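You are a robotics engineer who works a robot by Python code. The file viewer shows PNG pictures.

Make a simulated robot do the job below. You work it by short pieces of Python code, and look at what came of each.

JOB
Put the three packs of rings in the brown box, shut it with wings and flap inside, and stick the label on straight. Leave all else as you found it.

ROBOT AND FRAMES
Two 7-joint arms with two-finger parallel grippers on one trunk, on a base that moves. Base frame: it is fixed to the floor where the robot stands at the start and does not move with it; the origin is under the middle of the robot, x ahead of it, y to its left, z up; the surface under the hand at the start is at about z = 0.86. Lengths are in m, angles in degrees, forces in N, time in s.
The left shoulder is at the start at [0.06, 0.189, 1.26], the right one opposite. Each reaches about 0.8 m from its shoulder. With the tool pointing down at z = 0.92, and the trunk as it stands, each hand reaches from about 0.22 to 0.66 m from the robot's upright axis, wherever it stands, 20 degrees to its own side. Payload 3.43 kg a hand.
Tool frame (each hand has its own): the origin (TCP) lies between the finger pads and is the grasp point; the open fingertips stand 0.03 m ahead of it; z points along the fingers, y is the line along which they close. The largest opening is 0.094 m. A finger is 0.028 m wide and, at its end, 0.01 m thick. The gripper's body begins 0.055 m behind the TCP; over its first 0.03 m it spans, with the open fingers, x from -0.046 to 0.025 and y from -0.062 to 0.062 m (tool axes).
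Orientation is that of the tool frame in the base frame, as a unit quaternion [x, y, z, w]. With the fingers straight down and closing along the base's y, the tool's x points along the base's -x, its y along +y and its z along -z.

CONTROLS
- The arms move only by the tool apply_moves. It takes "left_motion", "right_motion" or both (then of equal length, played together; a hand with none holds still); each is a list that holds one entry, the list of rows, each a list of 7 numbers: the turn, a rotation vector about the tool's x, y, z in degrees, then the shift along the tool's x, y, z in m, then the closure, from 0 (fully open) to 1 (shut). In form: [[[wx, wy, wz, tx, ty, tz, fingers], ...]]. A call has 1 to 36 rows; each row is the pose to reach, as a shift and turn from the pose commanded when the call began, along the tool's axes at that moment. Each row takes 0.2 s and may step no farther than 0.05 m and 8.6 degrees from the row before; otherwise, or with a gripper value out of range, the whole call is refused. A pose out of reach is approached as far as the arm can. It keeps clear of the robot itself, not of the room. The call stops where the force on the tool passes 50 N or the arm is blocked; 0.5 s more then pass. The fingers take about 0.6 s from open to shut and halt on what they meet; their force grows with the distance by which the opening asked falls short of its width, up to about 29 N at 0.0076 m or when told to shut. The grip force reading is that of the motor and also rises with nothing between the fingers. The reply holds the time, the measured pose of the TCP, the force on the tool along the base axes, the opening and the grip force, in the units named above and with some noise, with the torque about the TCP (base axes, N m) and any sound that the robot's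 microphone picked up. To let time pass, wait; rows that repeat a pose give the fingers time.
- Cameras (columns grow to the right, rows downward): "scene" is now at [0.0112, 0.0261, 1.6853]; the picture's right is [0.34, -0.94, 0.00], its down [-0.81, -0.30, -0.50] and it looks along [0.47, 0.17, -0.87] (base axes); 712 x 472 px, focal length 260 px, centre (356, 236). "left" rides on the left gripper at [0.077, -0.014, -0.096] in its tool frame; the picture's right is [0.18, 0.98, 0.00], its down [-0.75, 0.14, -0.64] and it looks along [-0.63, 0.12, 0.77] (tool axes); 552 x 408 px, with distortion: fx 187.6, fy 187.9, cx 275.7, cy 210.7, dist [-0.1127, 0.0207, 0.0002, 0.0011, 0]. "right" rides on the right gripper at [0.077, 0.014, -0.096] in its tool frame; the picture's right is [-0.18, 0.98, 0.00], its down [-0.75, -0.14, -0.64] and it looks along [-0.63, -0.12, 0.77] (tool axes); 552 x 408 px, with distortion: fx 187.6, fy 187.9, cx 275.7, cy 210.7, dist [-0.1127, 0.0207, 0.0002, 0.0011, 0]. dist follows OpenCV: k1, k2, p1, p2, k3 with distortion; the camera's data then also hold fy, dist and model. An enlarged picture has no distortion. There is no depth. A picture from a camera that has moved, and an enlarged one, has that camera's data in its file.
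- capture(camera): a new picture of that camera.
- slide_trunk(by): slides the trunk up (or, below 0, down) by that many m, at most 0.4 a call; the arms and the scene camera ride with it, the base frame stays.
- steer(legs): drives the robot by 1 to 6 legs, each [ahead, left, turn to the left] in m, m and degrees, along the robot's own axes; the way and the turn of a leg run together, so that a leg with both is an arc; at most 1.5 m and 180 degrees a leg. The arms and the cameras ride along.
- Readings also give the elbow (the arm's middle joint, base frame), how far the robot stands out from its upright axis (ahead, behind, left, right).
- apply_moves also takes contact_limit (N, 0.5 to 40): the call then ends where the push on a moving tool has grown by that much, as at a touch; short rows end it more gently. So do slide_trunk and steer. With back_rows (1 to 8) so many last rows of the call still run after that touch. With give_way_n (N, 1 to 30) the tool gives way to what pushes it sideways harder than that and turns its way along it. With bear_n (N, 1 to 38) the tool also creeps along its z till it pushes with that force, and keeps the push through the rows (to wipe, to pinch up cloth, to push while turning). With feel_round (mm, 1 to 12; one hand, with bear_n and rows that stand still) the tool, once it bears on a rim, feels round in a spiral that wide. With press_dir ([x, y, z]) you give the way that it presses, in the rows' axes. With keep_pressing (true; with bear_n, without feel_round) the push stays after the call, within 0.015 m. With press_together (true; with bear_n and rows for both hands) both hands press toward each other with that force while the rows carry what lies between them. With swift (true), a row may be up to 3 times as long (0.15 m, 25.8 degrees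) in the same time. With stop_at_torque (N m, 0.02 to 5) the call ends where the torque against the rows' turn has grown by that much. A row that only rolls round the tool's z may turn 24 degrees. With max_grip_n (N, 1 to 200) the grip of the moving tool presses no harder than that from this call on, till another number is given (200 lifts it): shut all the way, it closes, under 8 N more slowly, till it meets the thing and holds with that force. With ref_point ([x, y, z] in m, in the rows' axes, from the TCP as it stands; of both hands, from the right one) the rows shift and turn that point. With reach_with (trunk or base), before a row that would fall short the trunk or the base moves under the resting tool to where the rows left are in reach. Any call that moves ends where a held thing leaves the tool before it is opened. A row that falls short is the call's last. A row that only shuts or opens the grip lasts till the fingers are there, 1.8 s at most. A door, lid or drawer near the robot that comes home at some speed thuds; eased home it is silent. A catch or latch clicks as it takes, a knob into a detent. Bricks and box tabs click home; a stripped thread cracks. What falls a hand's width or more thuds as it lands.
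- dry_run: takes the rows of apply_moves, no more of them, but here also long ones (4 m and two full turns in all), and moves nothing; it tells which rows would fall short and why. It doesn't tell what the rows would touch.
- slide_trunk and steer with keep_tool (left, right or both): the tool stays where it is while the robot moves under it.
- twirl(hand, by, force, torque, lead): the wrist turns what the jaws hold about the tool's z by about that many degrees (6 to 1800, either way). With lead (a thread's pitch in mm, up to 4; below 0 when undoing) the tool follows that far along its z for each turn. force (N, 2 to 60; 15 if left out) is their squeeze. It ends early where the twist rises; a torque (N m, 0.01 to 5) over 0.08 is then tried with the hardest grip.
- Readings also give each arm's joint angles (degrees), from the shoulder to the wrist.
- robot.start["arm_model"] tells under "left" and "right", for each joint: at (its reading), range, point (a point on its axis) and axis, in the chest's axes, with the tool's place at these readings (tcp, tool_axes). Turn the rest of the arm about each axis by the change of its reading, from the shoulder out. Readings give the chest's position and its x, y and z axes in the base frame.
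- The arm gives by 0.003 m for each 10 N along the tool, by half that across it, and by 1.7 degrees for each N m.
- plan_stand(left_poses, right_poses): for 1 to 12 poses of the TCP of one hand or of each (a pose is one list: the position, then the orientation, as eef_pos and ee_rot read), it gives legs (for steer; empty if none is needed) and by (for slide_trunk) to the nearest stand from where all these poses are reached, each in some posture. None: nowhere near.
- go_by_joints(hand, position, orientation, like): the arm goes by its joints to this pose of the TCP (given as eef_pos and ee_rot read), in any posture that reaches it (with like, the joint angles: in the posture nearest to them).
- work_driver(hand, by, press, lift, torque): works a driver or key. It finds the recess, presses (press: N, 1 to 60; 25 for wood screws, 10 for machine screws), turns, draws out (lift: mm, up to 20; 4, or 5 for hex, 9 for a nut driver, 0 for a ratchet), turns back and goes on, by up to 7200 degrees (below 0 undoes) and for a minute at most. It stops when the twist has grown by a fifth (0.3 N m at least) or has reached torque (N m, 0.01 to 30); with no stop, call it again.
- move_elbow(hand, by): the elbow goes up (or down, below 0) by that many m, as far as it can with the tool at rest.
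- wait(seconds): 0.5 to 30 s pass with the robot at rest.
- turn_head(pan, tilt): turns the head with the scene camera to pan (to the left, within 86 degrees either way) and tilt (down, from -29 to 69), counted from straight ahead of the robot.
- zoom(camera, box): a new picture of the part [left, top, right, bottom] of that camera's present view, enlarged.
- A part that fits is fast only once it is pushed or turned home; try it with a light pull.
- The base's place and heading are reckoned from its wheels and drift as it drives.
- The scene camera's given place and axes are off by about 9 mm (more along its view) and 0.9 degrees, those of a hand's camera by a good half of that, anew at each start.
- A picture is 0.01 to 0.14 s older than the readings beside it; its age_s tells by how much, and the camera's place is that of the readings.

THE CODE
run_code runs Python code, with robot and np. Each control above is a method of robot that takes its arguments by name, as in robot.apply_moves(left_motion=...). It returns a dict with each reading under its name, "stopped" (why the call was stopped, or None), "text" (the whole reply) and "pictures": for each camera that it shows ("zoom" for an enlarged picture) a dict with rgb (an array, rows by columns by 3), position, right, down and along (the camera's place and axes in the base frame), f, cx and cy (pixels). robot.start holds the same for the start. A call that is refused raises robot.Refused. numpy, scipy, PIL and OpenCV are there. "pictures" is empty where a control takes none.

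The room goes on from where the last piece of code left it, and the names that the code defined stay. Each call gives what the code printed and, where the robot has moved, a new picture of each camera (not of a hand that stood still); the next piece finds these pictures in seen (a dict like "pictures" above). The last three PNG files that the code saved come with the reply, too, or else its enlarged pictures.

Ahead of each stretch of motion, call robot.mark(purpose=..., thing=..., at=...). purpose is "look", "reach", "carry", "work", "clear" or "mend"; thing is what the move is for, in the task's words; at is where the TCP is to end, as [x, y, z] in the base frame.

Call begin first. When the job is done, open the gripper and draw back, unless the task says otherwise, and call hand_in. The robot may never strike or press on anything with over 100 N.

Request:
begin()

```text
The code runs in /workdir/runs/start0.
time_s: 0.0
left_eef_pos: [0.4323, 0.3005, 1.0637]
left_ee_rot: [0.0, 1.0, 0.001, -0.002]
left_wrist_force: [-1.3, 0.2, -0.5]
left_wrist_torque: [-0.01, 0.0, -0.02]
left_opening: 0.0943
left_grip_force: 0.1
left_joint angles: [16.6, 28.7, 18.4, 101.5, 0.0, 31.4, -16.7]
left_elbow: [0.2674, 0.251, 1.48]
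right_eef_pos: [0.3412, -0.0806, 1.0263]
right_ee_rot: [0.0, 1.0, 0.0, -0.001]
right_wrist_force: [-0.2, -0.4, 0.0]
right_wrist_torque: [0.02, -0.02, 0.0]
right_opening: 0.0938
right_grip_force: 0.0
right_joint angles: [-21.1, 21.6, 27.5, 117.1, 0.0, 13.7, 21.2]
right_elbow: [0.2478, -0.1157, 1.4839]
trunk travel left (down, up): [-0.832, 0.158]
robot x, y, heading: [-0.0003, -0.003, -0.1]
stands out: [0.483, 0.23, 0.362, 0.273]
chest position: [0.0027, 0.0004, 1.2597]
chest axes: [[1.0, 0.0, -0.0016], [0.0, 1.0, -0.0007], [0.0016, 0.0007, 1.0]]
head pan, tilt: [20.0, 60.0]
at 0 s; pictures: scene, right, left
```

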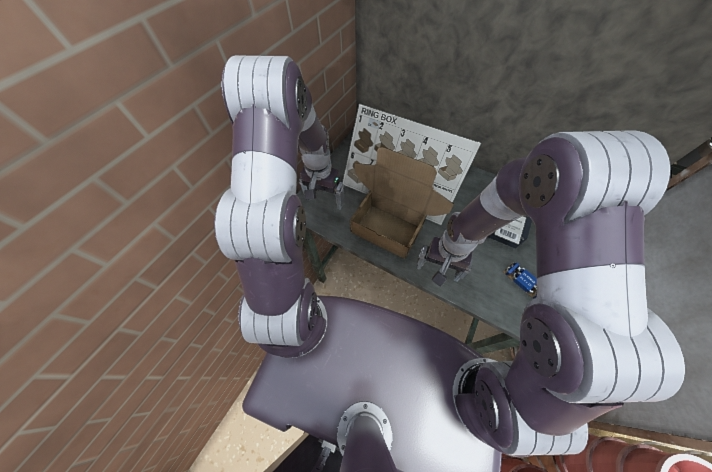

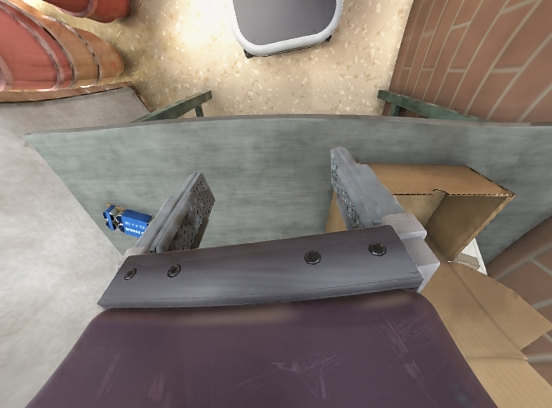

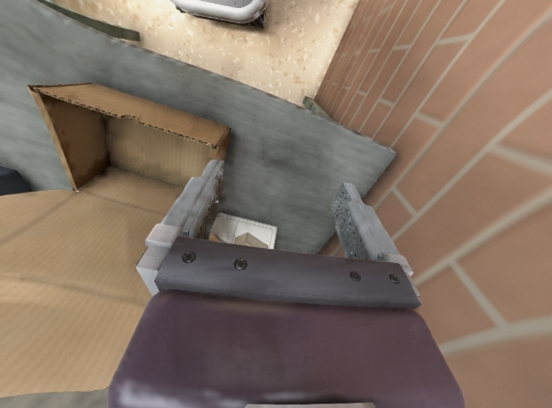

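```python
print(robot.start.keys())
print(robot.start['arm_model'])
for k,v in robot.start['pictures'].items():
    print(k,{a:b for a,b in v.items() if a!='rgb'})
r=robot.zoom(camera='scene',box=[330,90,500,260])
r=robot.zoom(camera='scene',box=[280,130,400,250])
r=robot.zoom(camera='scene',box=[440,190,570,320])
```

```text
dict_keys(['stopped', 'text', 'time_s', 'left_eef_pos', 'left_ee_rot', 'left_wrist_force', 'left_wrist_torque', 'left_opening', 'left_grip_force', 'left_joint angles', 'left_elbow', 'right_eef_pos', 'right_ee_rot', 'right_wrist_force', 'right_wrist_torque', 'right_opening', 'right_grip_force', 'right_joint angles', 'right_elbow', 'trunk travel left (down, up)', 'robot x, y, heading', 'stands out', 'chest position', 'chest axes', 'head pan, tilt', 'pictures', 'arm_model'])
{'left': {'at': [16.64, 28.66, 18.43, 101.46, 0.01, 31.43, -16.66], 'range': [[-129.0, 129.0], [-18.0, 155.0], [-26.0, 95.0], [2.0, 147.0], [-164.0, 164.0], [-115.0, 55.0], [-172.0, 172.0]], 'point': [[0.0582, 0.188, -0.0994], [0.058, 0.188, 0.0006], [0.1307, 0.2097, 0.1401], [0.2646, 0.2497, 0.223], [0.3364, 0.2711, 0.1674], [0.4286, 0.2987, 0.0107], [0.4287, 0.2987, -0.0593]], 'axis': [[-0.0016, -0.0007, 1.0], [-0.2863, 0.9581, 0.0002], [-0.2863, 0.9581, 0.0002], [-0.2863, 0.9581, 0.0002], [-0.5013, -0.15, 0.8522], [-0.2865, 0.9581, 0.0001], [-0.0021, -0.0007, 1.0]], 'slides': [False, False, False, False, False, False, False], 'tcp': [0.429, 0.2988, -0.1943], 'tool_axes': [[-1.0, 0.0001, -0.0021], [0.0001, 1.0, 0.0007], [0.0021, 0.0007, -1.0]]}, 'right': {'at': [-21.14, 21.62, 27.52, 117.13, -0.05, 13.71, 21.18], 'range': [[-129.0, 129.0], [-18.0, 155.0], [-26.0, 95.0], [2.0, 147.0], [-164.0, 164.0], [-115.0, 55.0], [-172.0, 172.0]], 'point': [[0.0582, -0.1896, -0.0996], [0.058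, -0.1897, 0.0004], [0.1123, -0.1687, 0.1481], [0.2453, -0.1173, 0.226], [0.2961, -0.0977, 0.1502], [0.3371, -0.0818, -0.0284], [0.3372, -0.0817, -0.0984]], 'axis': [[0.0016, 0.0007, -1.0], [-0.3607, 0.9327, 0.0001], [-0.3607, 0.9327, 0.0001], [-0.3607, 0.9327, 0.0001], [0.2231, 0.0864, -0.971], [-0.3615, 0.9324, -0.0001], [0.0022, 0.0007, -1.0]], 'slides': [False, False, False, False, False, False, False], 'tcp': [0.3375, -0.0816, -0.2334], 'tool_axes': [[-1.0, -0.0002, -0.0022], [-0.0002, 1.0, 0.0007], [0.0022, 0.0007, -1.0]]}}
scene {'position': array([0.0112, 0.0261, 1.6853]), 'right': array([ 3.421e-01, -9.397e-01,  1.000e-04]), 'down': array([-0.8149, -0.2967, -0.498 ]), 'along': array([ 0.468 ,  0.1702, -0.8672]), 'f': 259.5, 'cx': 356.0, 'cy': 236.0, 'age_s': 0.109}
right {'position': array([ 0.265 , -0.066 ,  1.1226]), 'right': array([ 1.843e-01,  9.828e-01, -4.000e-04]), 'down': array([ 0.7542, -0.1411,  0.6413]), 'along': array([ 0.6302, -0.1185, -0.7673]), 'f': 187.6, 'cx': 275.7, 'cy': 210.7, 'fy': 187.9, 'dist': array([-0.1127,  0.0207,  0.0002,  0.0011,  0.    ]), 'model': 'radial', 'age_s': 0.089}
left {'position': array([0.3552, 0.2871, 1.1598]), 'right': array([-1.824e-01,  9.832e-01, -7.000e-04]), 'down': array([0.755 , 0.1405, 0.6406]), 'along': array([ 0.6299,  0.1163, -0.7679]), 'f': 187.6, 'cx': 275.7, 'cy': 210.7, 'fy': 187.9, 'dist': array([-0.1127,  0.0207,  0.0002,  0.0011,  0.    ]), 'model': 'radial', 'age_s': 0.107}
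at 0 s; pictures: 002_zoom.png, 003_zoom.png, 004_zoom.png
```

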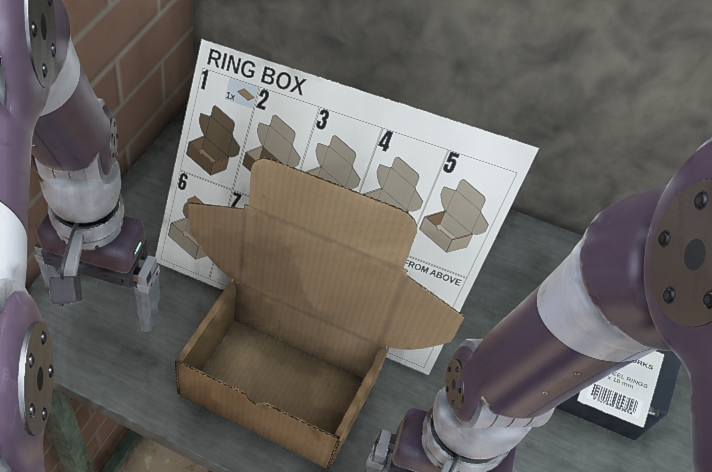

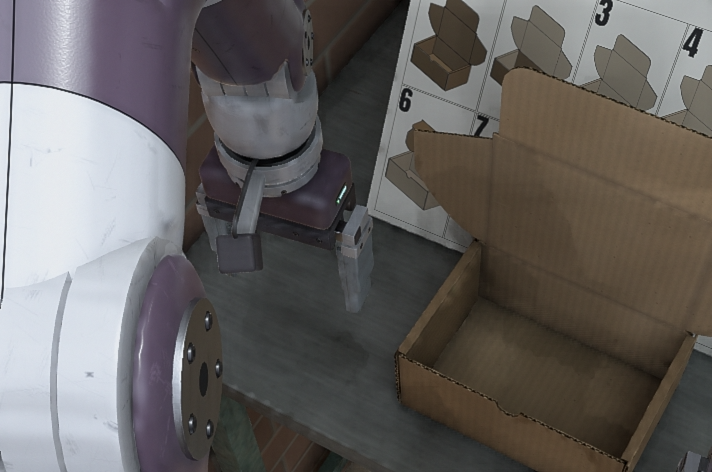

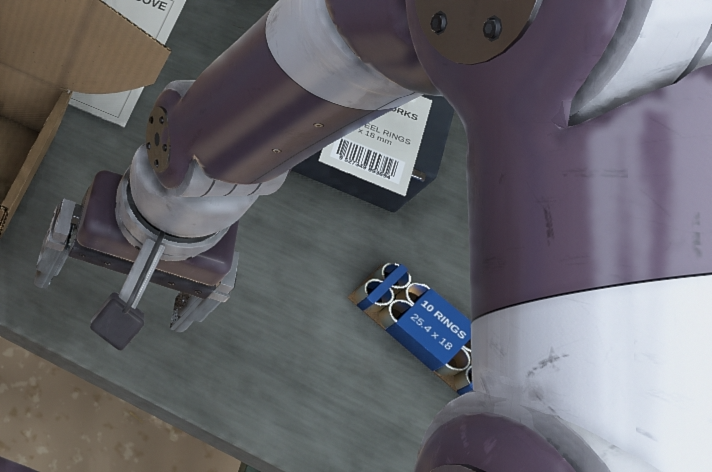

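```python
r=robot.zoom(camera='scene',box=[345,98,485,190])
r=robot.zoom(camera='right',box=[20,110,240,290])
r=robot.zoom(camera='left',box=[0,60,280,270])
```

```text
at 0 s; pictures: 005_zoom.png, 006_zoom.png, 007_zoom.png
```

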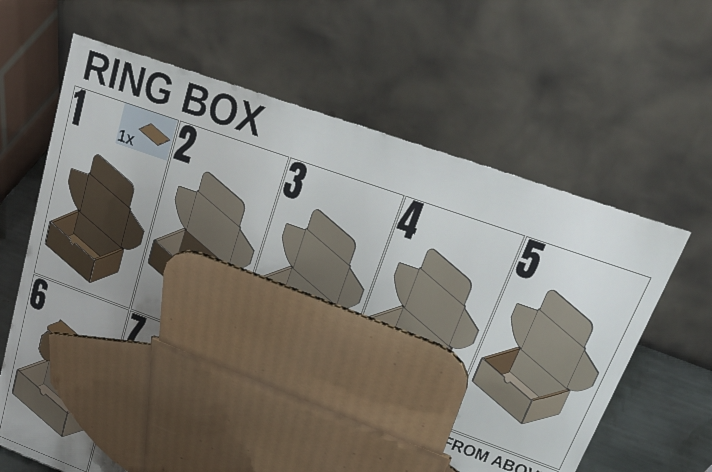

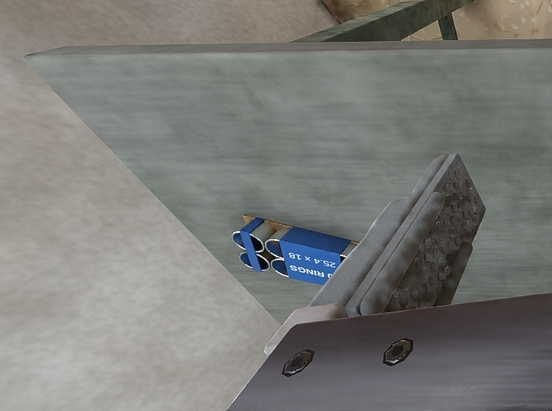

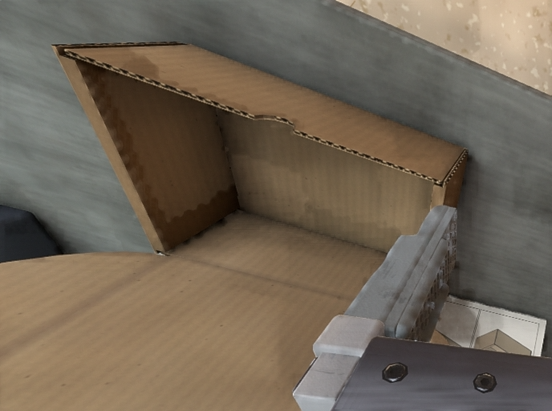

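```python
import cv2
from PIL import Image, ImageDraw
from scipy.spatial.transform import Rotation as R, Slerp
np.set_printoptions(precision=4,suppress=True,linewidth=160)
def ray(p,u,v):
    fx=p['f']; fy=p.get('fy',fx)
    if p.get('dist') is not None:
        K=np.array([[fx,0,p['cx']],[0,fy,p['cy']],[0,0,1.]])
        x,y=cv2.undistortPointsIter(np.array([[[u,v]]],float),K,np.array(p['dist'],float),None,None,(3,100,1e-9))[0,0]
    else:
        x=(u-p['cx'])/fx; y=(v-p['cy'])/fy
    d=np.array(p['right'])*x+np.array(p['down'])*y+np.array(p['along'])
    return np.array(p['position'],float),d/np.linalg.norm(d)
def onz(p,u,v,z):
    o,d=ray(p,u,v); return o+d*(z-o[2])/d[2]
def proj(p,X):
    X=np.atleast_2d(np.array(X,float))-np.array(p['position'])
    z=X@np.array(p['along']); x=X@np.array(p['right'])/z; y=X@np.array(p['down'])/z
    if p.get('dist') is not None:
        k1,k2,p1,p2,k3=p['dist']; r2=x*x+y*y; f=1+k1*r2+k2*r2*r2+k3*r2**3
        x,y=x*f+2*p1*x*y+p2*(r2+2*x*x), y*f+p1*(r2+2*y*y)+2*p2*x*y
    return np.c_[x*p['f']+p['cx'],y*p.get('fy',p['f'])+p['cy']]
def tri(*obs):
    A=np.zeros((3,3));b=np.zeros(3);rs=[]
    for p,u,v in obs:
        o,d=ray(p,u,v);M=np.eye(3)-np.outer(d,d);A+=M;b+=M@o;rs.append((o,M))
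    X=np.linalg.solve(A,b)
    return X,[round(float(np.linalg.norm(M@(X-o))),4) for o,M in rs]
def Z(cam,box):
    return robot.zoom(camera=cam,box=box)['pictures']['zoom']
zA=Z('scene',[338,180,458,260])
zB=Z('scene',[345,140,465,220])
zC=Z('right',[330,140,552,304])
for z in (zA,zB,zC): print({a:b for a,b in z.items() if a!='rgb'}, z['rgb'].shape)
```

```text
{'position': array([0.0112, 0.0261, 1.6853]), 'right': array([ 0.3421, -0.9397,  0.0001]), 'down': array([-0.8149, -0.2967, -0.498 ]), 'along': array([ 0.468 ,  0.1702, -0.8672]), 'f': 1530.9, 'cx': 108.2, 'cy': 330.4, 'age_s': 0.109} (472, 712, 3)
{'position': array([0.0112, 0.0261, 1.6853]), 'right': array([ 0.3421, -0.9397,  0.0001]), 'down': array([-0.8149, -0.2967, -0.498 ]), 'along': array([ 0.468 ,  0.1702, -0.8672]), 'f': 1530.9, 'cx': 66.9, 'cy': 566.4, 'age_s': 0.109} (472, 712, 3)
{'position': array([ 0.265 , -0.066 ,  1.1226]), 'right': array([ 0.1843,  0.9828, -0.0004]), 'down': array([ 0.7542, -0.1411,  0.6413]), 'along': array([ 0.6302, -0.1185, -0.7673]), 'f': 385.2, 'cx': -112.7, 'cy': 178.8, 'age_s': 0.089} (411, 552, 3)
at 0 s; pictures: 008_zoom.png, 009_zoom.png, 010_zoom.png
```

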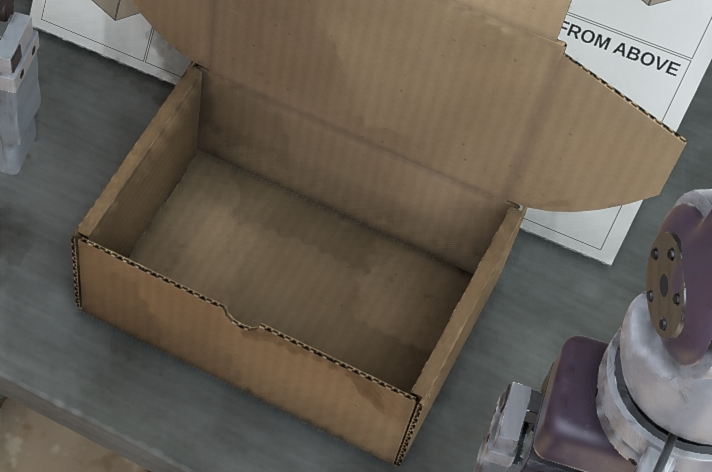

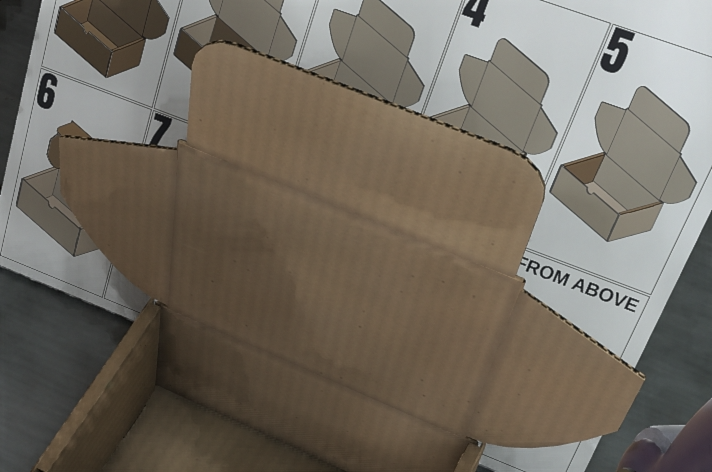

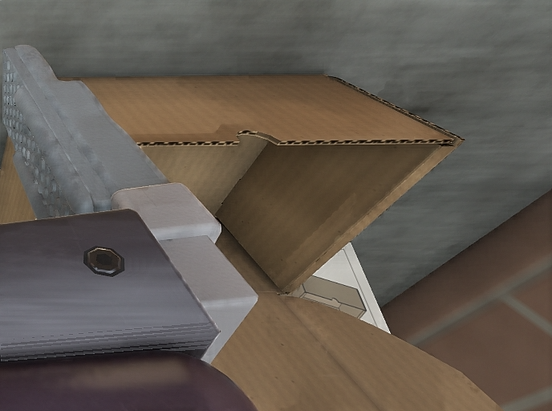

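```python
zD=Z('left',[0,60,280,270])
S0=robot.start['pictures']
print('FL top',tri((zA,76,235),(zC,462,140),(zD,441,184)))
print('FL bot',tri((zA,79,307),(zC,329,76),(zD,467,151)))
print('FR top',tri((zA,421,399),(zD,53,45)))
print('FR bot',tri((zA,398,464),(zD,190,43)))
print('notch',tri((zA,243,328),(zC,251,131),(zD,274,118)))
print('BL top',tri((zA,197,66),(zC,283,293)))
print('BR top',tri((zA,519,205),(zD,162,253)))
print('BR inner bottom',tri((zA,474,274),(zD,238,210)))
print('BL inner bottom',tri((zA,198,149),(zC,218,217)))
for n,(u,v) in dict(FLb=(79,307),FRb=(398,464),sheetR=(610,264)).items():
    print(n,onz(zA,u,v,0.86))
for n,(u,v) in dict(pack=(521,278),lab=(509,228),edge1=(400,277),edge2=(500,328)).items():
    print(n,onz(S0['scene'],u,v,0.87))
```

```text
FL top (array([0.4522, 0.2226, 0.9438]), [0.0167, 0.0098, 0.0084])
FL bot (array([0.4536, 0.2238, 0.8593]), [0.0177, 0.0097, 0.0095])
FR top (array([ 0.4242, -0.0009,  0.9295]), [0.0116, 0.0116])
FR bot (array([ 0.4261, -0.0006,  0.8393]), [0.0131, 0.0131])
notch (array([0.4331, 0.1139, 0.9316]), [0.016, 0.0103, 0.0071])
BL top (array([0.5914, 0.1879, 0.9506]), [0.0104, 0.0104])
BR top (array([ 0.5786, -0.0275,  0.9228]), [0.0086, 0.0086])
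BR inner bottom (array([ 0.5728, -0.0163,  0.8448]), [0.0103, 0.0103])
BL inner bottom (array([0.5812, 0.1809, 0.8783]), [0.0126, 0.0126])
FLb [0.4662 0.2111 0.86  ]
FRb [ 0.4296 -0.0043  0.86  ]
sheetR [ 0.6119 -0.0959  0.86  ]
pack [ 0.4875 -0.3828  0.87  ]
lab [ 0.6763 -0.3325  0.87  ]
edge1 [ 0.3536 -0.0049  0.87  ]
edge2 [ 0.2994 -0.3305  0.87  ]
at 0 s; pictures: 011_zoom.png
```

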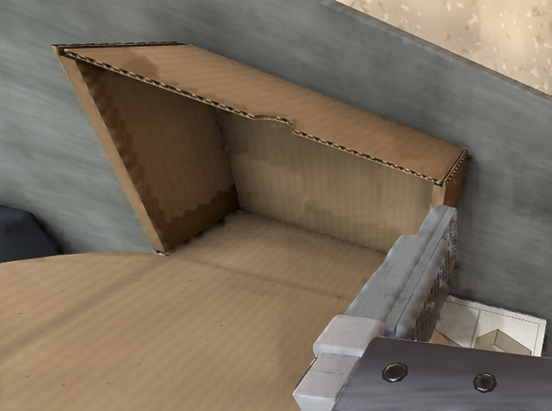

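```python
zE=Z('scene',[405,225,495,300])
zF=Z('right',[110,150,250,270])
zG=Z('right',[300,130,450,260])
for n,(u,v) in dict(cornerR=(27,136),e1=(280,119),e2=(548,126)).items():
    print(n,onz(S0['right'],u,v,0.86))
print(onz(S0['right'],100,236,0.86))
print(onz(S0['left'],396,151,0.86),onz(S0['left'],322,250,0.86))
print(onz(S0['scene'],357,128,0.86),onz(S0['scene'],480,168,0.86))
```

```text
cornerR [ 0.261  -0.4591  0.86  ]
e1 [ 0.3267 -0.072   0.86  ]
e2 [0.3941 0.3189 0.86  ]
[ 0.4805 -0.5224  0.86  ]
[0.4319 0.5115 0.86  ] [0.7078 0.4725 0.86  ]
[1.0222 0.3888 0.86  ] [ 0.9579 -0.1992  0.86  ]
at 0 s; pictures: 012_zoom.png, 013_zoom.png, 014_zoom.png
```

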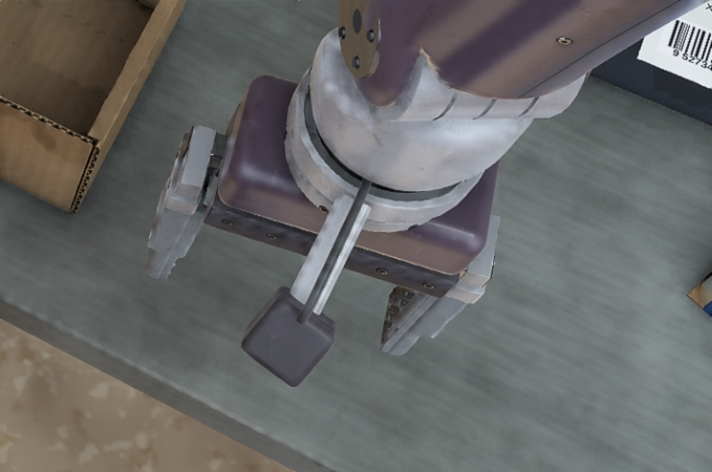

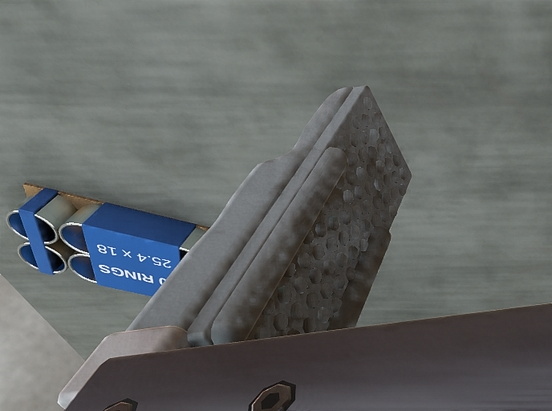

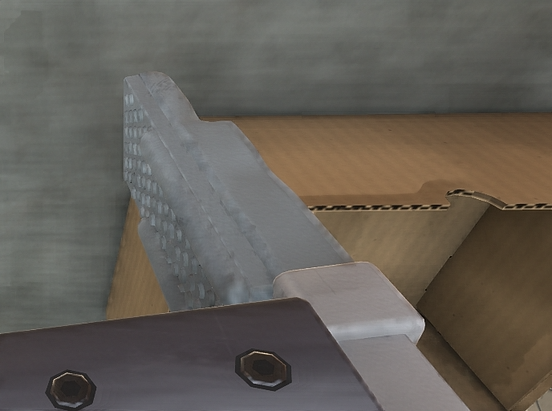

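```python
def pose(r,h): return np.array(r[h+'_eef_pos'],float),R.from_quat(r[h+'_ee_rot'])
def fingerpts(r,h):
    p,q=pose(r,h); o=r[h+'_opening']/2
    P=[[sx*0.014,sy*(o+t),0.03] for sy in(-1,1) for t in (0,0.01) for sx in(1,-1)]
    return p+q.apply(P)
st=robot.start
F=fingerpts(st,'right')
print(proj(zE,F)); print(proj(zF,F[:4])); print(proj(zG,F[4:]))
print('cam',proj(zE,S0['right']['position']))
zH=Z('scene',[285,155,375,215])
print(proj(zH,fingerpts(st,'left')),proj(zH,S0['left']['position']))
zI=Z('left',[130,140,270,245]); zJ=Z('left',[300,165,440,270])
print(proj(zI,fingerpts(st,'left')[:4]),proj(zJ,fingerpts(st,'left')[4:]))
```

```text
[[337.3903 367.1516]
 [348.4586 310.9846]
 [360.1369 374.6112]
 [370.8216 318.1791]
 [129.1541 298.8617]
 [143.6463 245.0933]
 [107.4864 291.7559]
 [122.3257 238.2341]]
[[402.6861 105.3008]
 [442.9015 192.2699]
 [364.9851 111.7871]
 [409.018  197.4136]]
[[138.3173 101.0492]
 [136.1048 193.9595]
 [179.675   93.9337]
 [172.526  188.4306]]
cam [[243.2273 347.4898]]
[[369.1911 445.5454]
 [396.5329 391.1396]
 [392.9856 452.805 ]
 [419.9947 398.1665]
 [149.6759 378.5721]
 [180.0097 326.2899]
 [126.9013 371.6236]
 [157.5377 319.5594]] [[166.4429 340.603 ]]
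[[346.552   84.9898]
 [350.3237 201.9257]
 [294.2947  76.0567]
 [304.3033 194.9534]] [[136.1833  65.3072]
 [ 90.8345 164.1492]
 [179.3498  72.6863]
 [129.6082 170.0236]]
at 0 s; pictures: 015_zoom.png, 016_zoom.png, 017_zoom.png
```

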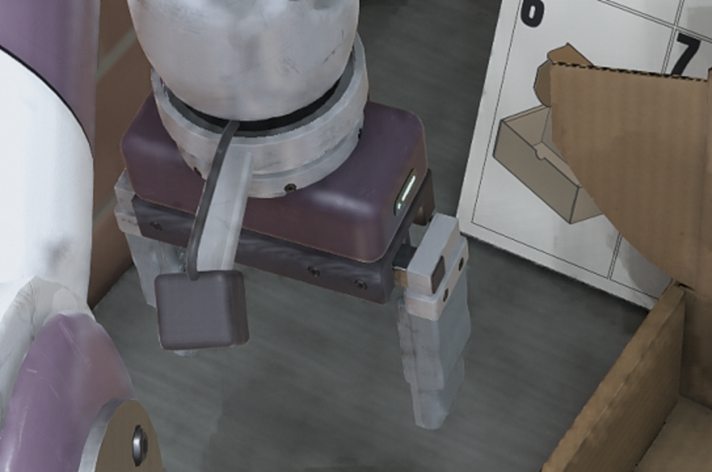

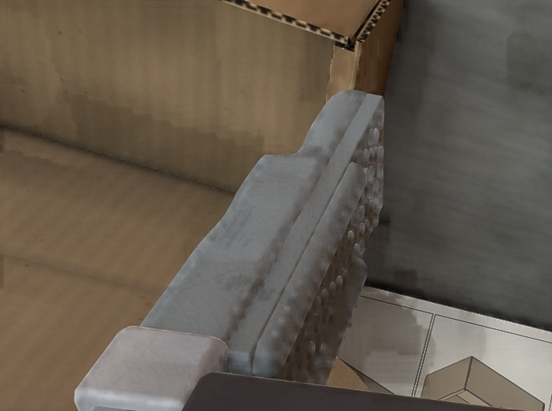

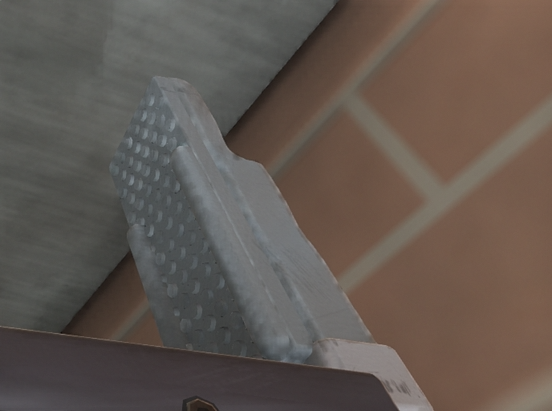

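```python
zK=Z('right',[90,215,230,320]); zL=Z('left',[150,215,290,320]); zM=Z('left',[310,225,450,330])
```

```text
at 0 s; pictures: 018_zoom.png, 019_zoom.png, 020_zoom.png
```

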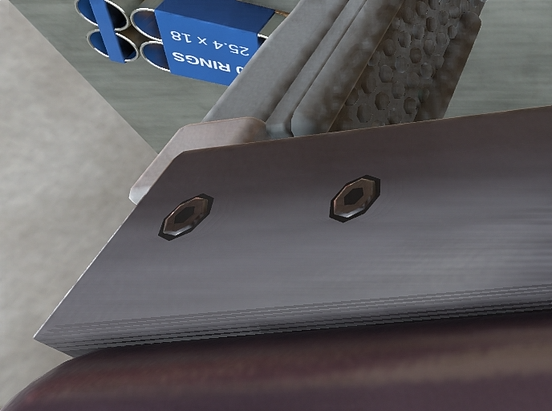

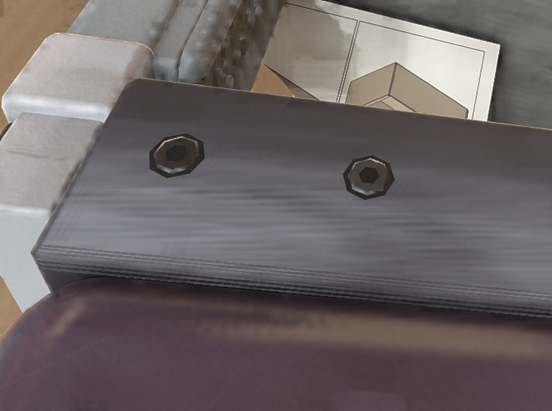

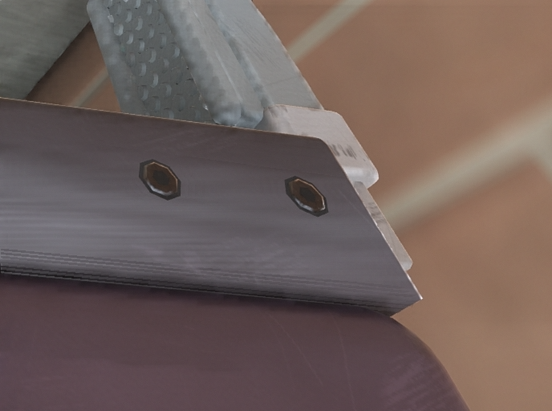

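```python
from scipy.optimize import least_squares
CAL={c:np.zeros(6) for c in('scene','left','right')}
def corr(p,cam,c=None):
    c=CAL[cam] if c is None else c
    M=np.c_[p['right'],p['down'],p['along']]
    U,_,Vt=np.linalg.svd(M); M=U@Vt
    M2=M@R.from_rotvec(c[3:]).as_matrix()
    q=dict(p); q['position']=np.array(p['position'])+M@c[:3]
    q['right'],q['down'],q['along']=M2.T
    return q
# tool-fixed marks: G=[tip half width, tip z, screw x, screw y1, screw y2, screw z, tip y offset]
G0=np.array([0.013,0.03,0.025,0.025,0.05,-0.06,0.0]); GS=np.array([0.002,0.001,0.002,0.01,0.01,0.01,0.001])
def toolpt(name,G,o):
    k,a,b=name
    if k=='tip': return np.array([a*G[0],b*(o/2+G[6]),G[1]])
    if k=='scr': return np.array([G[2],b*G[2+a],G[5]])
TOBS=[] # pic,cam,u,v,reading,hand,name,sigma
def addT(p,cam,r,h,items,s=2.):
    for n,(u,v) in items.items(): TOBS.append((p,cam,u,v,pose(r,h),r[h+'_opening'],n,s))
addT(zF,'right',st,'right',{('tip',1,-1):(365,86),('tip',-1,-1):(411,177)},3)
addT(zG,'right',st,'right',{('tip',1,1):(125,77),('tip',-1,1):(124,180),('scr',1,1):(71,390),('scr',2,1):(263,370)},3)
addT(zK,'right',st,'right',{('scr',2,-1):(186,217),('scr',1,-1):(355,199)},3)
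addT(zI,'left',st,'left',{('tip',1,-1):(384,96),('tip',-1,-1):(382,222)},3)
addT(zJ,'left',st,'left',{('tip',1,1):(154,76),('tip',-1,1):(108,167)},3)
addT(zL,'left',st,'left',{('scr',2,-1):(177,155),('scr',1,-1):(369,177)},3)
addT(zM,'left',st,'left',{('scr',1,1):(160,179),('scr',2,1):(307,196)},3)
addT(zE,'scene',st,'right',{('scr',2,1):(227,221),('scr',1,1):(272,236),('scr',1,-1):(382,271),('scr',2,-1):(429,286),('tip',1,-1):(379,350),('tip',1,1):(166,280)},2.5)
addT(zH,'scene',st,'left',{('scr',2,1):(157,224),('scr',1,-1):(314,271),('scr',2,-1):(362,286),('tip',1,-1):(415,425)},2.5)
WOBS=[] # pic,cam,u,v,name,sigma
def addW(p,cam,items,s=2.):
    for n,(u,v) in items.items(): WOBS.append((p,cam,u,v,n,s))
addW(zA,'scene',dict(FLt=(76,235),FLb=(79,307),FRt=(421,399),FRb=(398,464),notch=(243,328),BLt=(197,66),BRt=(519,205),BRi=(474,274),BLi=(198,149)),3)
addW(zC,'right',dict(FLt=(462,140),FLb=(329,76),notch=(251,131),BLt=(283,293)),3)
addW(zD,'left',dict(FLt=(441,184),FLb=(467,151),FRt=(53,45),FRb=(190,43),notch=(274,118),BRt=(162,253),BRi=(238,210)),3)
addW(zL,'left',dict(shBL=(500,43)),3); addW(zH,'scene',dict(shBL=(456,230)),4)
def BA(verbose=True):
    global G,W
    names=sorted(set(o[4] for o in WOBS))
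    names=[n for n in names if sum(o[4]==n for o in WOBS)>1]
    W0=[tri(*[(corr(o[0],o[1]),o[2],o[3]) for o in WOBS if o[4]==n])[0] for n in names]
    cams=['scene','left','right']
    sg={'scene':np.r_[.005,.005,.008,[np.radians(.6)]*3],'left':np.r_[.003,.003,.005,[np.radians(.35)]*3]}; sg['right']=sg['left']
    def res(x,det=False):
        C={c:x[6*i:6*i+6] for i,c in enumerate(cams)}; G=x[18:25]; Wd=dict(zip(names,x[25:].reshape(-1,3)))
        out=[C[c]/sg[c] for c in cams]+[(G-G0)/GS]; D=[]; cache={}
        def cp(p,cam):
            if id(p) not in cache: cache[id(p)]=corr(p,cam,C[cam])
            return cache[id(p)]
        for p,cam,u,v,(P,Q),o,n,s in TOBS:
            e=proj(cp(p,cam),P+Q.apply(toolpt(n,G,o)))[0]-(u,v); out.append(e/s); D.append((cam,n,e))
        for p,cam,u,v,n,s in WOBS:
            if n in Wd:
                e=proj(cp(p,cam),Wd[n])[0]-(u,v); out.append(e/s); D.append((cam,n,e))
        return D if det else np.concatenate(out)
    x0=np.r_[np.concatenate([CAL[c] for c in cams]),G0,np.ravel(W0)]
    s=least_squares(res,x0,x_scale=0.01,loss='soft_l1',f_scale=2.)
    for i,c in enumerate(cams): CAL[c]=s.x[6*i:6*i+6]; print(c,CAL[c][:3]*1000,np.degrees(CAL[c][3:]))
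    G=s.x[18:25]; W=dict(zip(names,s.x[25:].reshape(-1,3))); print('G',G,'cost',s.cost)
    if verbose:
        for n in names: print(n,W[n])
    for d in res(s.x,True):
        if np.abs(d[2]).max()>4: print('  big',d)
BA()
```

```text
scene [-3.8383  0.4233  0.5938] [-0.6251 -0.9982  0.1423]
left [-5.6466 -1.4949 -6.4206] [-0.0883 -0.0362 -0.3384]
right [5.9623 3.2273 5.7993] [-0.0951  0.0659 -0.1176]
G [ 0.0144  0.0301  0.0248  0.0216  0.0394 -0.0628  0.0006] cost 19.55115487916411
BLt [0.5879 0.1983 0.9441]
BRi [0.5461 0.0015 0.8711]
BRt [ 0.5527 -0.0093  0.9434]
FLb [0.4468 0.2254 0.8628]
FLt [0.4455 0.2238 0.9464]
FRb [0.4109 0.0121 0.8588]
FRt [0.4095 0.0123 0.945 ]
notch [0.4252 0.1167 0.938 ]
shBL [0.645  0.3377 0.8635]
  big ('left', ('tip', -1, -1), array([  0.0561, -12.1179]))
  big ('left', ('tip', -1, 1), array([0.3553, 4.844 ]))
at 0 s; pictures: none, as the robot has not moved
```

```python
def ZC(cam,box):
    p=Z(cam,box); q=corr(p,cam); q['raw']=p; return q
zP=ZC('scene',[480,248,570,308])
zQ=ZC('right',[90,185,170,245])
zR=ZC('scene',[470,195,560,255])
```

```text
at 0 s; pictures: 021_zoom.png, 022_zoom.png, 023_zoom.png
```

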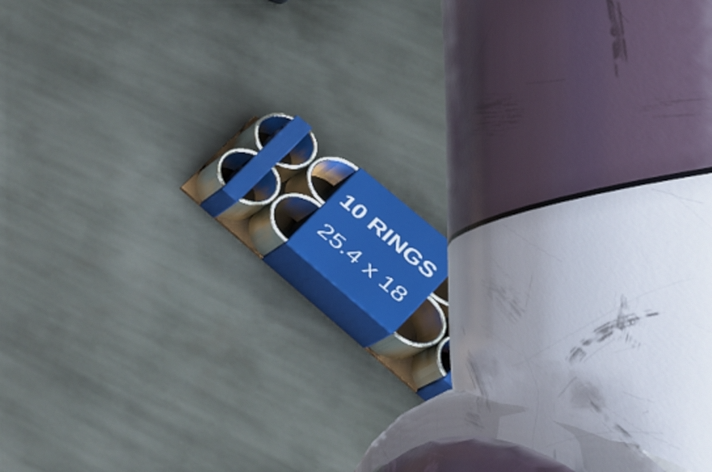

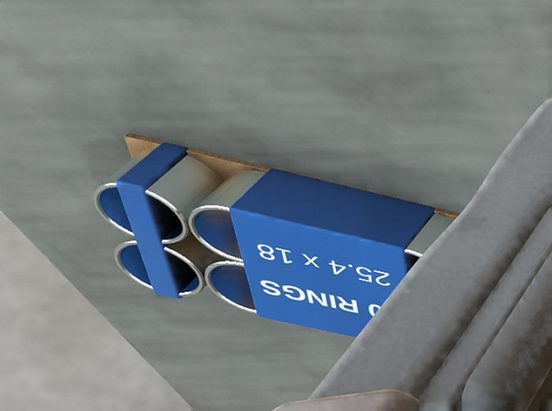

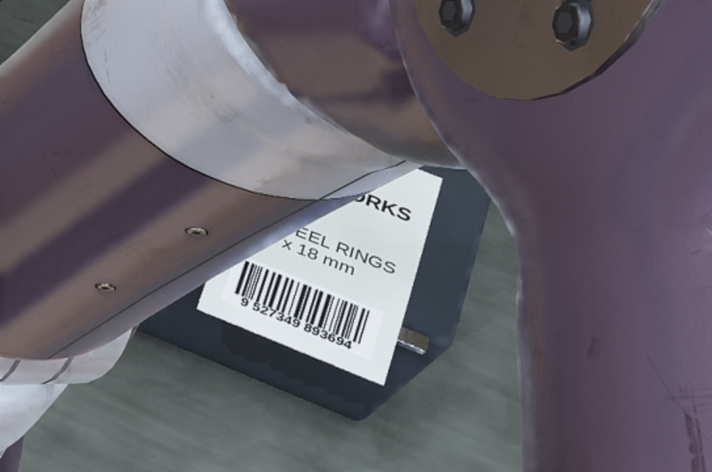

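```python
print('band top front right',tri((zP,394,333),(zQ,230,208)))
print('band top front left',tri((zP,287,240),(zQ,404,249)))
print('band bot front right',tri((zP,366,349),(zQ,273,168)))
print('band bot front left',tri((zP,263,259),(zQ,435,208)))
for n,uv,z in [('tfr',(394,333),.881),('tfl',(287,240),.881),('tbl',(361,167),.881),('card fl',(181,187),.862),('card bl',(255,116),.862)]:
    print(n,onz(zP,*uv,z))
for n,uv,z in [('tfr',(230,208),.881),('tfl',(404,249),.881),('tbr',(257,316),.881),('card fr',(125,137),.862)]:
    print(n,onz(zQ,*uv,z))
cB=corr(zB,'scene'); cL=corr(S0['left'],'left'); cR=corr(S0['right'],'right')
zS=ZC('right',[400,230,552,408]); zT=ZC('left',[0,170,200,408])
```

```text
band top front right (array([ 0.4298, -0.3841,  0.8797]), [0.0, 0.0])
band top front left (array([ 0.4551, -0.3412,  0.8806]), [0.0003, 0.0003])
band bot front right (array([ 0.4298, -0.3841,  0.8596]), [0.0004, 0.0004])
band bot front left (array([ 0.4542, -0.3414,  0.8613]), [0.0001, 0.0001])
tfr [ 0.4292 -0.3834  0.881 ]
tfl [ 0.4553 -0.341   0.881 ]
tbl [ 0.4989 -0.3675  0.881 ]
card fl [ 0.4751 -0.3063  0.862 ]
card bl [ 0.5196 -0.3331  0.862 ]
tfr [ 0.429  -0.3823  0.881 ]
tfl [ 0.4545 -0.3407  0.881 ]
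tbr [ 0.4736 -0.41    0.881 ]
card fr [ 0.4092 -0.418   0.862 ]
at 0 s; pictures: 024_zoom.png, 025_zoom.png
```

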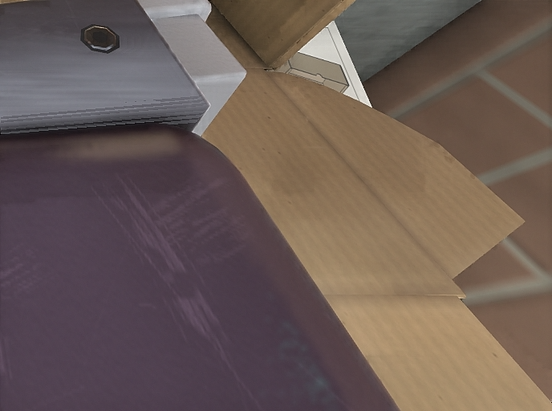

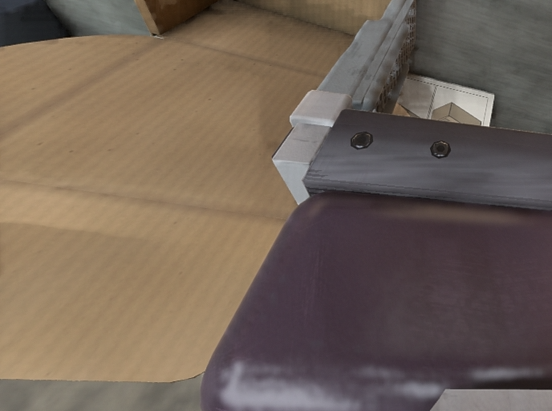

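```python
FL,FR=W['FLt'],W['FRt']
ey=(FL-FR); ey[2]=0; ey/=np.linalg.norm(ey); ex=np.array([ey[1],-ey[0],0]); ez=np.array([0,0,1.])
BO=(FL+FR)/2; BO[2]=0.86
BM=np.c_[ex,ey,ez]
def tob(X): return (np.array(X)-BO)@BM
def fromb(x): return BO+np.array(x)@BM.T
print(BO,np.degrees(np.arctan2(ex[1],ex[0])))
for n in W: print(n,tob(W[n]))
for n,a,b in [('wingL tip',(60,136),(524,222)),('wingL root',(178,149),(452,280)),('lid corner L',(179,140),(466,298)),('wingL knee',(63,193),(438,143)),('wing start',(163,301),(275,70))]:
    X,e=tri((cB,*a),(zS,*b)); print(n,X,tob(X),e)
def onplane(p,u,v,P,n):
    o,d=ray(p,u,v); return o+d*((np.array(P)-o)@n)/(d@n)
```

```text
[0.4275 0.1181 0.86  ] -9.665051666051477
BLt [0.1447 0.106  0.0841]
BRi [ 0.1365 -0.095   0.0111]
BRt [ 0.1448 -0.1045  0.0834]
FLb [0.001  0.1091 0.0028]
FLt [0.     0.1073 0.0864]
FRb [ 0.0014 -0.1073 -0.0012]
FRt [ 0.     -0.1073  0.085 ]
notch [-0.0021 -0.0017  0.078 ]
shBL [0.1775 0.253  0.0035]
wingL tip [0.5969 0.2624 1.0525] [0.1428 0.1707 0.1925] [0.0005, 0.0005]
wingL root [0.5842 0.1899 1.0791] [0.1423 0.0971 0.2191] [0.0002, 0.0002]
lid corner L [0.5841 0.1893 1.0862] [0.1424 0.0966 0.2262] [0.0006, 0.0006]
wingL knee [0.5964 0.2618 1.0071] [0.1423 0.1701 0.1471] [0.0002, 0.0002]
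wing start [0.5828 0.1939 0.9507] [0.1404 0.1008 0.0907] [0.0012, 0.0012]
at 0 s; pictures: none, as the robot has not moved
```

```python
P0=fromb([0.1415,0,0])
for n,uv in dict(flapL0=(189,141),flapL1=(192,65),flapL2=(218,41),flapR2=(520,152),flapR1=(545,190),flapR0=(517,275),lidR=(524,281),wRroot=(524,291),wRtip=(645,375),wRknee=(617,431),wRmid=(560,446),wR0=(480,441),wLmid=(105,262)).items():
    print(n,tob(onplane(cB,*uv,P0,ex)))
for uv in [(0,378),(100,382),(170,381),(200,374),(100,193)]:
    print(tob(onplane(zT,*uv,P0,ex)))
cA=corr(zA,'scene')
for n,uv in dict(Lwall_in=(88,236),Lwall_out=(77,229),Rwall_in=(410,391),Rwall_out=(423,396),Rb_in=(510,209),Rb_out=(523,213)).items():
    print(n,tob(onz(cA,*uv,0.945)))
for z in (0.90,0.92,0.94,0.96):
    print(z,[onz(zR,*uv,z) for uv in [(197,309),(385,385),(442,178)]])
print(onz(zR,362,420,0.86),onz(zR,140,330,0.86))
```

```text
flapL0 [0.1415 0.0908 0.2286]
flapL1 [0.1415 0.0922 0.2798]
flapL2 [0.1415 0.0793 0.3005]
flapR2 [ 0.1415 -0.0754  0.3033]
flapR1 [ 0.1415 -0.0919  0.2871]
flapR0 [ 0.1415 -0.0932  0.2277]
lidR [ 0.1415 -0.0975  0.2256]
wRroot [ 0.1415 -0.0992  0.219 ]
wRtip [ 0.1415 -0.1698  0.1955]
wRknee [ 0.1415 -0.1704  0.1462]
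wRmid [ 0.1415 -0.1473  0.1149]
wR0 [ 0.1415 -0.1059  0.0896]
wLmid [0.1415 0.1409 0.1035]
[0.1415 0.0081 0.2993]
[0.1415 0.0437 0.3   ]
[0.1415 0.0703 0.2994]
[0.1415 0.0811 0.2969]
[ 0.1415 -0.0244  0.2228]
Lwall_in [0.0036 0.1016 0.085 ]
Lwall_out [0.0046 0.1095 0.085 ]
Rwall_in [ 0.0034 -0.1001  0.085 ]
Rwall_out [ 0.0041 -0.1074  0.085 ]
Rb_in [ 0.1391 -0.101   0.085 ]
Rb_out [ 0.1402 -0.1086  0.085 ]
0.9 [array([ 0.5859, -0.2528,  0.9   ]), array([ 0.5746, -0.3317,  0.9   ]), array([ 0.6932, -0.349 ,  0.9   ])]
0.92 [array([ 0.5712, -0.2456,  0.92  ]), array([ 0.5602, -0.3225,  0.92  ]), array([ 0.6758, -0.3394,  0.92  ])]
0.94 [array([ 0.5566, -0.2384,  0.94  ]), array([ 0.5458, -0.3133,  0.94  ]), array([ 0.6584, -0.3297,  0.94  ])]
0.96 [array([ 0.5419, -0.2312,  0.96  ]), array([ 0.5314, -0.3041,  0.96  ]), array([ 0.641, -0.32 ,  0.96 ])]
[ 0.5817 -0.3417  0.86  ] [ 0.5952 -0.244   0.86  ]
at 0 s; pictures: none, as the robot has not moved
```

```python
from scipy.interpolate import CubicSpline, PchipInterpolator
last=st
CMD={h:pose(st,h) for h in('left','right')}; GR={'left':0.,'right':0.}
RD=R.from_quat([0,1,0,0])
def rz(a): return R.from_euler('z',a,degrees=True)
def rax(ax,a): return R.from_rotvec(np.array(ax,float)/np.linalg.norm(ax)*np.radians(a))
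def down(yaw): return rz(yaw)*RD
def clo(w): return float(np.clip(1-w/0.094,0,1))
def rows_of(h,P,start=None):
    p0,q0=start or CMD[h]
    return [[*map(float,np.degrees((q0.inv()*q).as_rotvec())),*map(float,q0.inv().apply(np.array(p)-p0)),float(np.clip(g,0,1))] for p,q,g in P]
def show(r,hs=('left','right')):
    print('t',r['time_s'],'stopped:',r['stopped'],{k:v for k,v in r.items() if 'sound' in k or 'heard' in k})
    for h in hs:
        p,q=pose(r,h)
        print(' ',h,p,'err mm',np.round((p-CMD[h][0])*1000,1),'deg',round(np.degrees((q*CMD[h][1].inv()).magnitude()),2),'F',r[h+'_wrist_force'],'T',r[h+'_wrist_torque'],'open',r[h+'_opening'],'gf',r[h+'_grip_force'],'J',r[h+'_joint angles'])
def play(left=None,right=None,quiet=False,**kw):
    global last
    PP={h:P for h,P in(('left',left),('right',right)) if P}
    n=max(len(P) for P in PP.values())
    for h in PP: PP[h]=list(PP[h])+[PP[h][-1]]*(n-len(PP[h]))
    for i in range(0,n,36):
        r=robot.apply_moves(**{h+'_motion':[rows_of(h,P[i:i+36])] for h,P in PP.items()},**kw); last=r
        for h,P in PP.items():
            e=P[i:i+36][-1]
            if r['stopped']: CMD[h]=pose(r,h)
            else: CMD[h]=(np.array(e[0],float),e[1])
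            GR[h]=e[2]
        if r['stopped']: break
    if not quiet: show(r,list(PP))
    return r
def dense(h,wps,blend=0.04,start=None):
    # polyline through waypoints with rounded corners; returns dense p,q,g
    s0=start or (CMD[h][0],CMD[h][1],GR[h])
    wps=[s0]+list(wps); P=np.array([w[0] for w in wps],float); n=len(P)
    u=np.linspace(0,n-1,200*(n-1)+1)
    p=np.array([np.interp(u,np.arange(n),P[:,k]) for k in range(3)]).T
    for i in range(1,n-1):
        la=np.linalg.norm(P[i]-P[i-1]); lb=np.linalg.norm(P[i+1]-P[i])
        if min(la,lb)<1e-5 or blend<=0: continue
        a=min(blend/la,.5); b=min(blend/lb,.5)
        A=P[i]+(P[i-1]-P[i])*a; B=P[i]+(P[i+1]-P[i])*b
        m=(u>=i-a)&(u<=i+b); t=np.interp(u[m],[i-a,i,i+b],[0,.5,1])[:,None]
        p[m]=(1-t)**2*A+2*t*(1-t)*P[i]+t*t*B
    q=Slerp(np.arange(n),R.concatenate([w[1] for w in wps]))(u)
    g=np.interp(u,np.arange(n),[w[2] for w in wps])
    return p,q,g
def cost(p,q,g,v,w):
    return np.r_[0,np.cumsum(np.maximum.reduce([np.linalg.norm(np.diff(p,axis=0),axis=1)/v,np.degrees((q[1:]*q[:-1].inv()).magnitude())/w,np.abs(np.diff(g))/0.3])+1e-9)]
def ease(n):
    sp=np.array([min(1,(i+1)/2.5,(n-i)/2.5) for i in range(n)]); return np.cumsum(sp)/sp.sum(),sp.sum()
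def path(h,wps,v=0.04,w=7.5,blend=0.04,n=None,start=None):
    p,q,g=dense(h,wps,blend,start); c=cost(p,q,g,v,w)
    m=1
    while ease(m)[1]<c[-1]: m+=1
    m=max(m,n or 0)
    idx=np.clip(np.searchsorted(c,ease(m)[0]*c[-1]),0,len(c)-1); idx[-1]=len(c)-1
    return [(p[i],q[int(i)],g[i]) for i in idx]
def dry(left=None,right=None):
    kw={}
    for h,P in(('left',left),('right',right)):
        if P:
            if len(P)>36: P=[P[i] for i in np.linspace(0,len(P)-1,36).round().astype(int)]
            kw[h+'_motion']=[rows_of(h,P)]
    r=robot.dry_run(**kw); print(r['text']); return r
def packfit(pts):
    pass
pk1=np.array([0.4645,-0.3758]); yaw1=59.3
P=path('right',[([*pk1,0.965],down(yaw1),clo(0.078))])
print(len(P)); dry(right=P)
robot.mark(purpose='reach',thing='first pack of rings',at=[*pk1,0.894])
r=play(right=P)
print(r['text'])
```

```text
10
every row is in reach
t 2.5 stopped: None {}
  right [ 0.4612 -0.377   0.9652] err mm [-3.3 -1.2  0.2] deg 0.23 F [0.1, 0.0, 0.1] T [-0.01, 0.01, -0.01] open 0.0786 gf 0.0 J [25.3, 49.2, 18.9, 82.7, 0.6, 29.2, -85.2]
time_s: 2.5
left_eef_pos: [0.4326, 0.2997, 1.0633]
left_ee_rot: [0.0, 1.0, 0.001, -0.002]
left_wrist_force: [0.6, -1.1, 0.5]
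left_wrist_torque: [-0.04, 0.01, 0.0]
left_opening: 0.0943
left_grip_force: 0.1
left_joint angles: [16.7, 28.6, 18.4, 101.5, 0.1, 31.5, -16.8]
left_elbow: [0.2671, 0.2502, 1.484]
right_eef_pos: [0.4612, -0.377, 0.9652]
right_ee_rot: [-0.495, 0.869, 0.002, 0.0]
right_wrist_force: [0.1, 0.0, 0.1]
right_wrist_torque: [-0.01, 0.01, -0.01]
right_opening: 0.0786
right_grip_force: 0.0
right_joint angles: [25.3, 49.2, 18.9, 82.7, 0.6, 29.2, -85.2]
right_elbow: [0.315, -0.3087, 1.3894]
right joints allow a turn about the tool's z of: [250.0, -80.0]
trunk travel left (down, up): [-0.832, 0.158]
robot x, y, heading: [-0.0003, -0.003, -0.1]
stands out: [0.517, 0.23, 0.362, 0.463]
chest position: [0.0022, 0.0006, 1.2589]
chest axes: [[1.0, 0.0, -0.002], [0.0, 1.0, 0.0002], [0.002, -0.0002, 1.0]]
head pan, tilt: [20.0, 60.0]
at 3 s; pictures: scene, right
```

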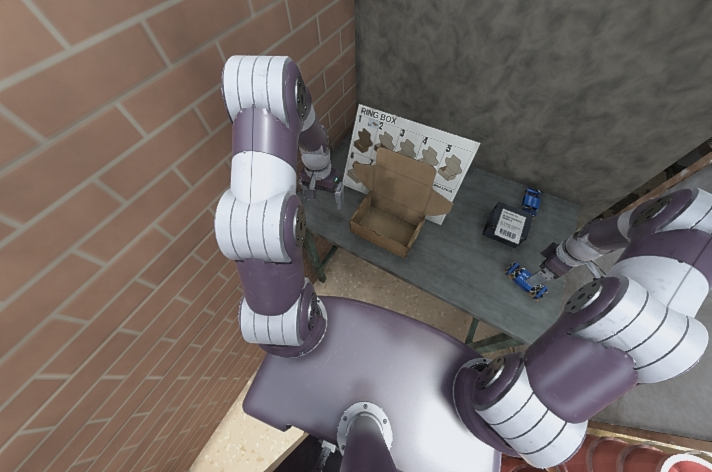

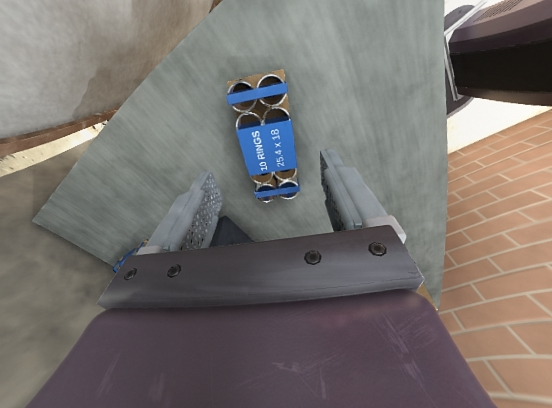

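```python
S1=dict(seen); r1=last
z1=ZC('right',[170,55,370,205])
z2=ZC('scene',[470,178,575,248])
z3=ZC('scene',[480,190,630,310])
c=robot.capture(camera='right'); print(c.keys(), c['text'])
```

```text
dict_keys(['stopped', 'text', 'taken', 'pictures']) taken
at 3 s; pictures: 029_zoom.png, 030_zoom.png, 031_zoom.png
```

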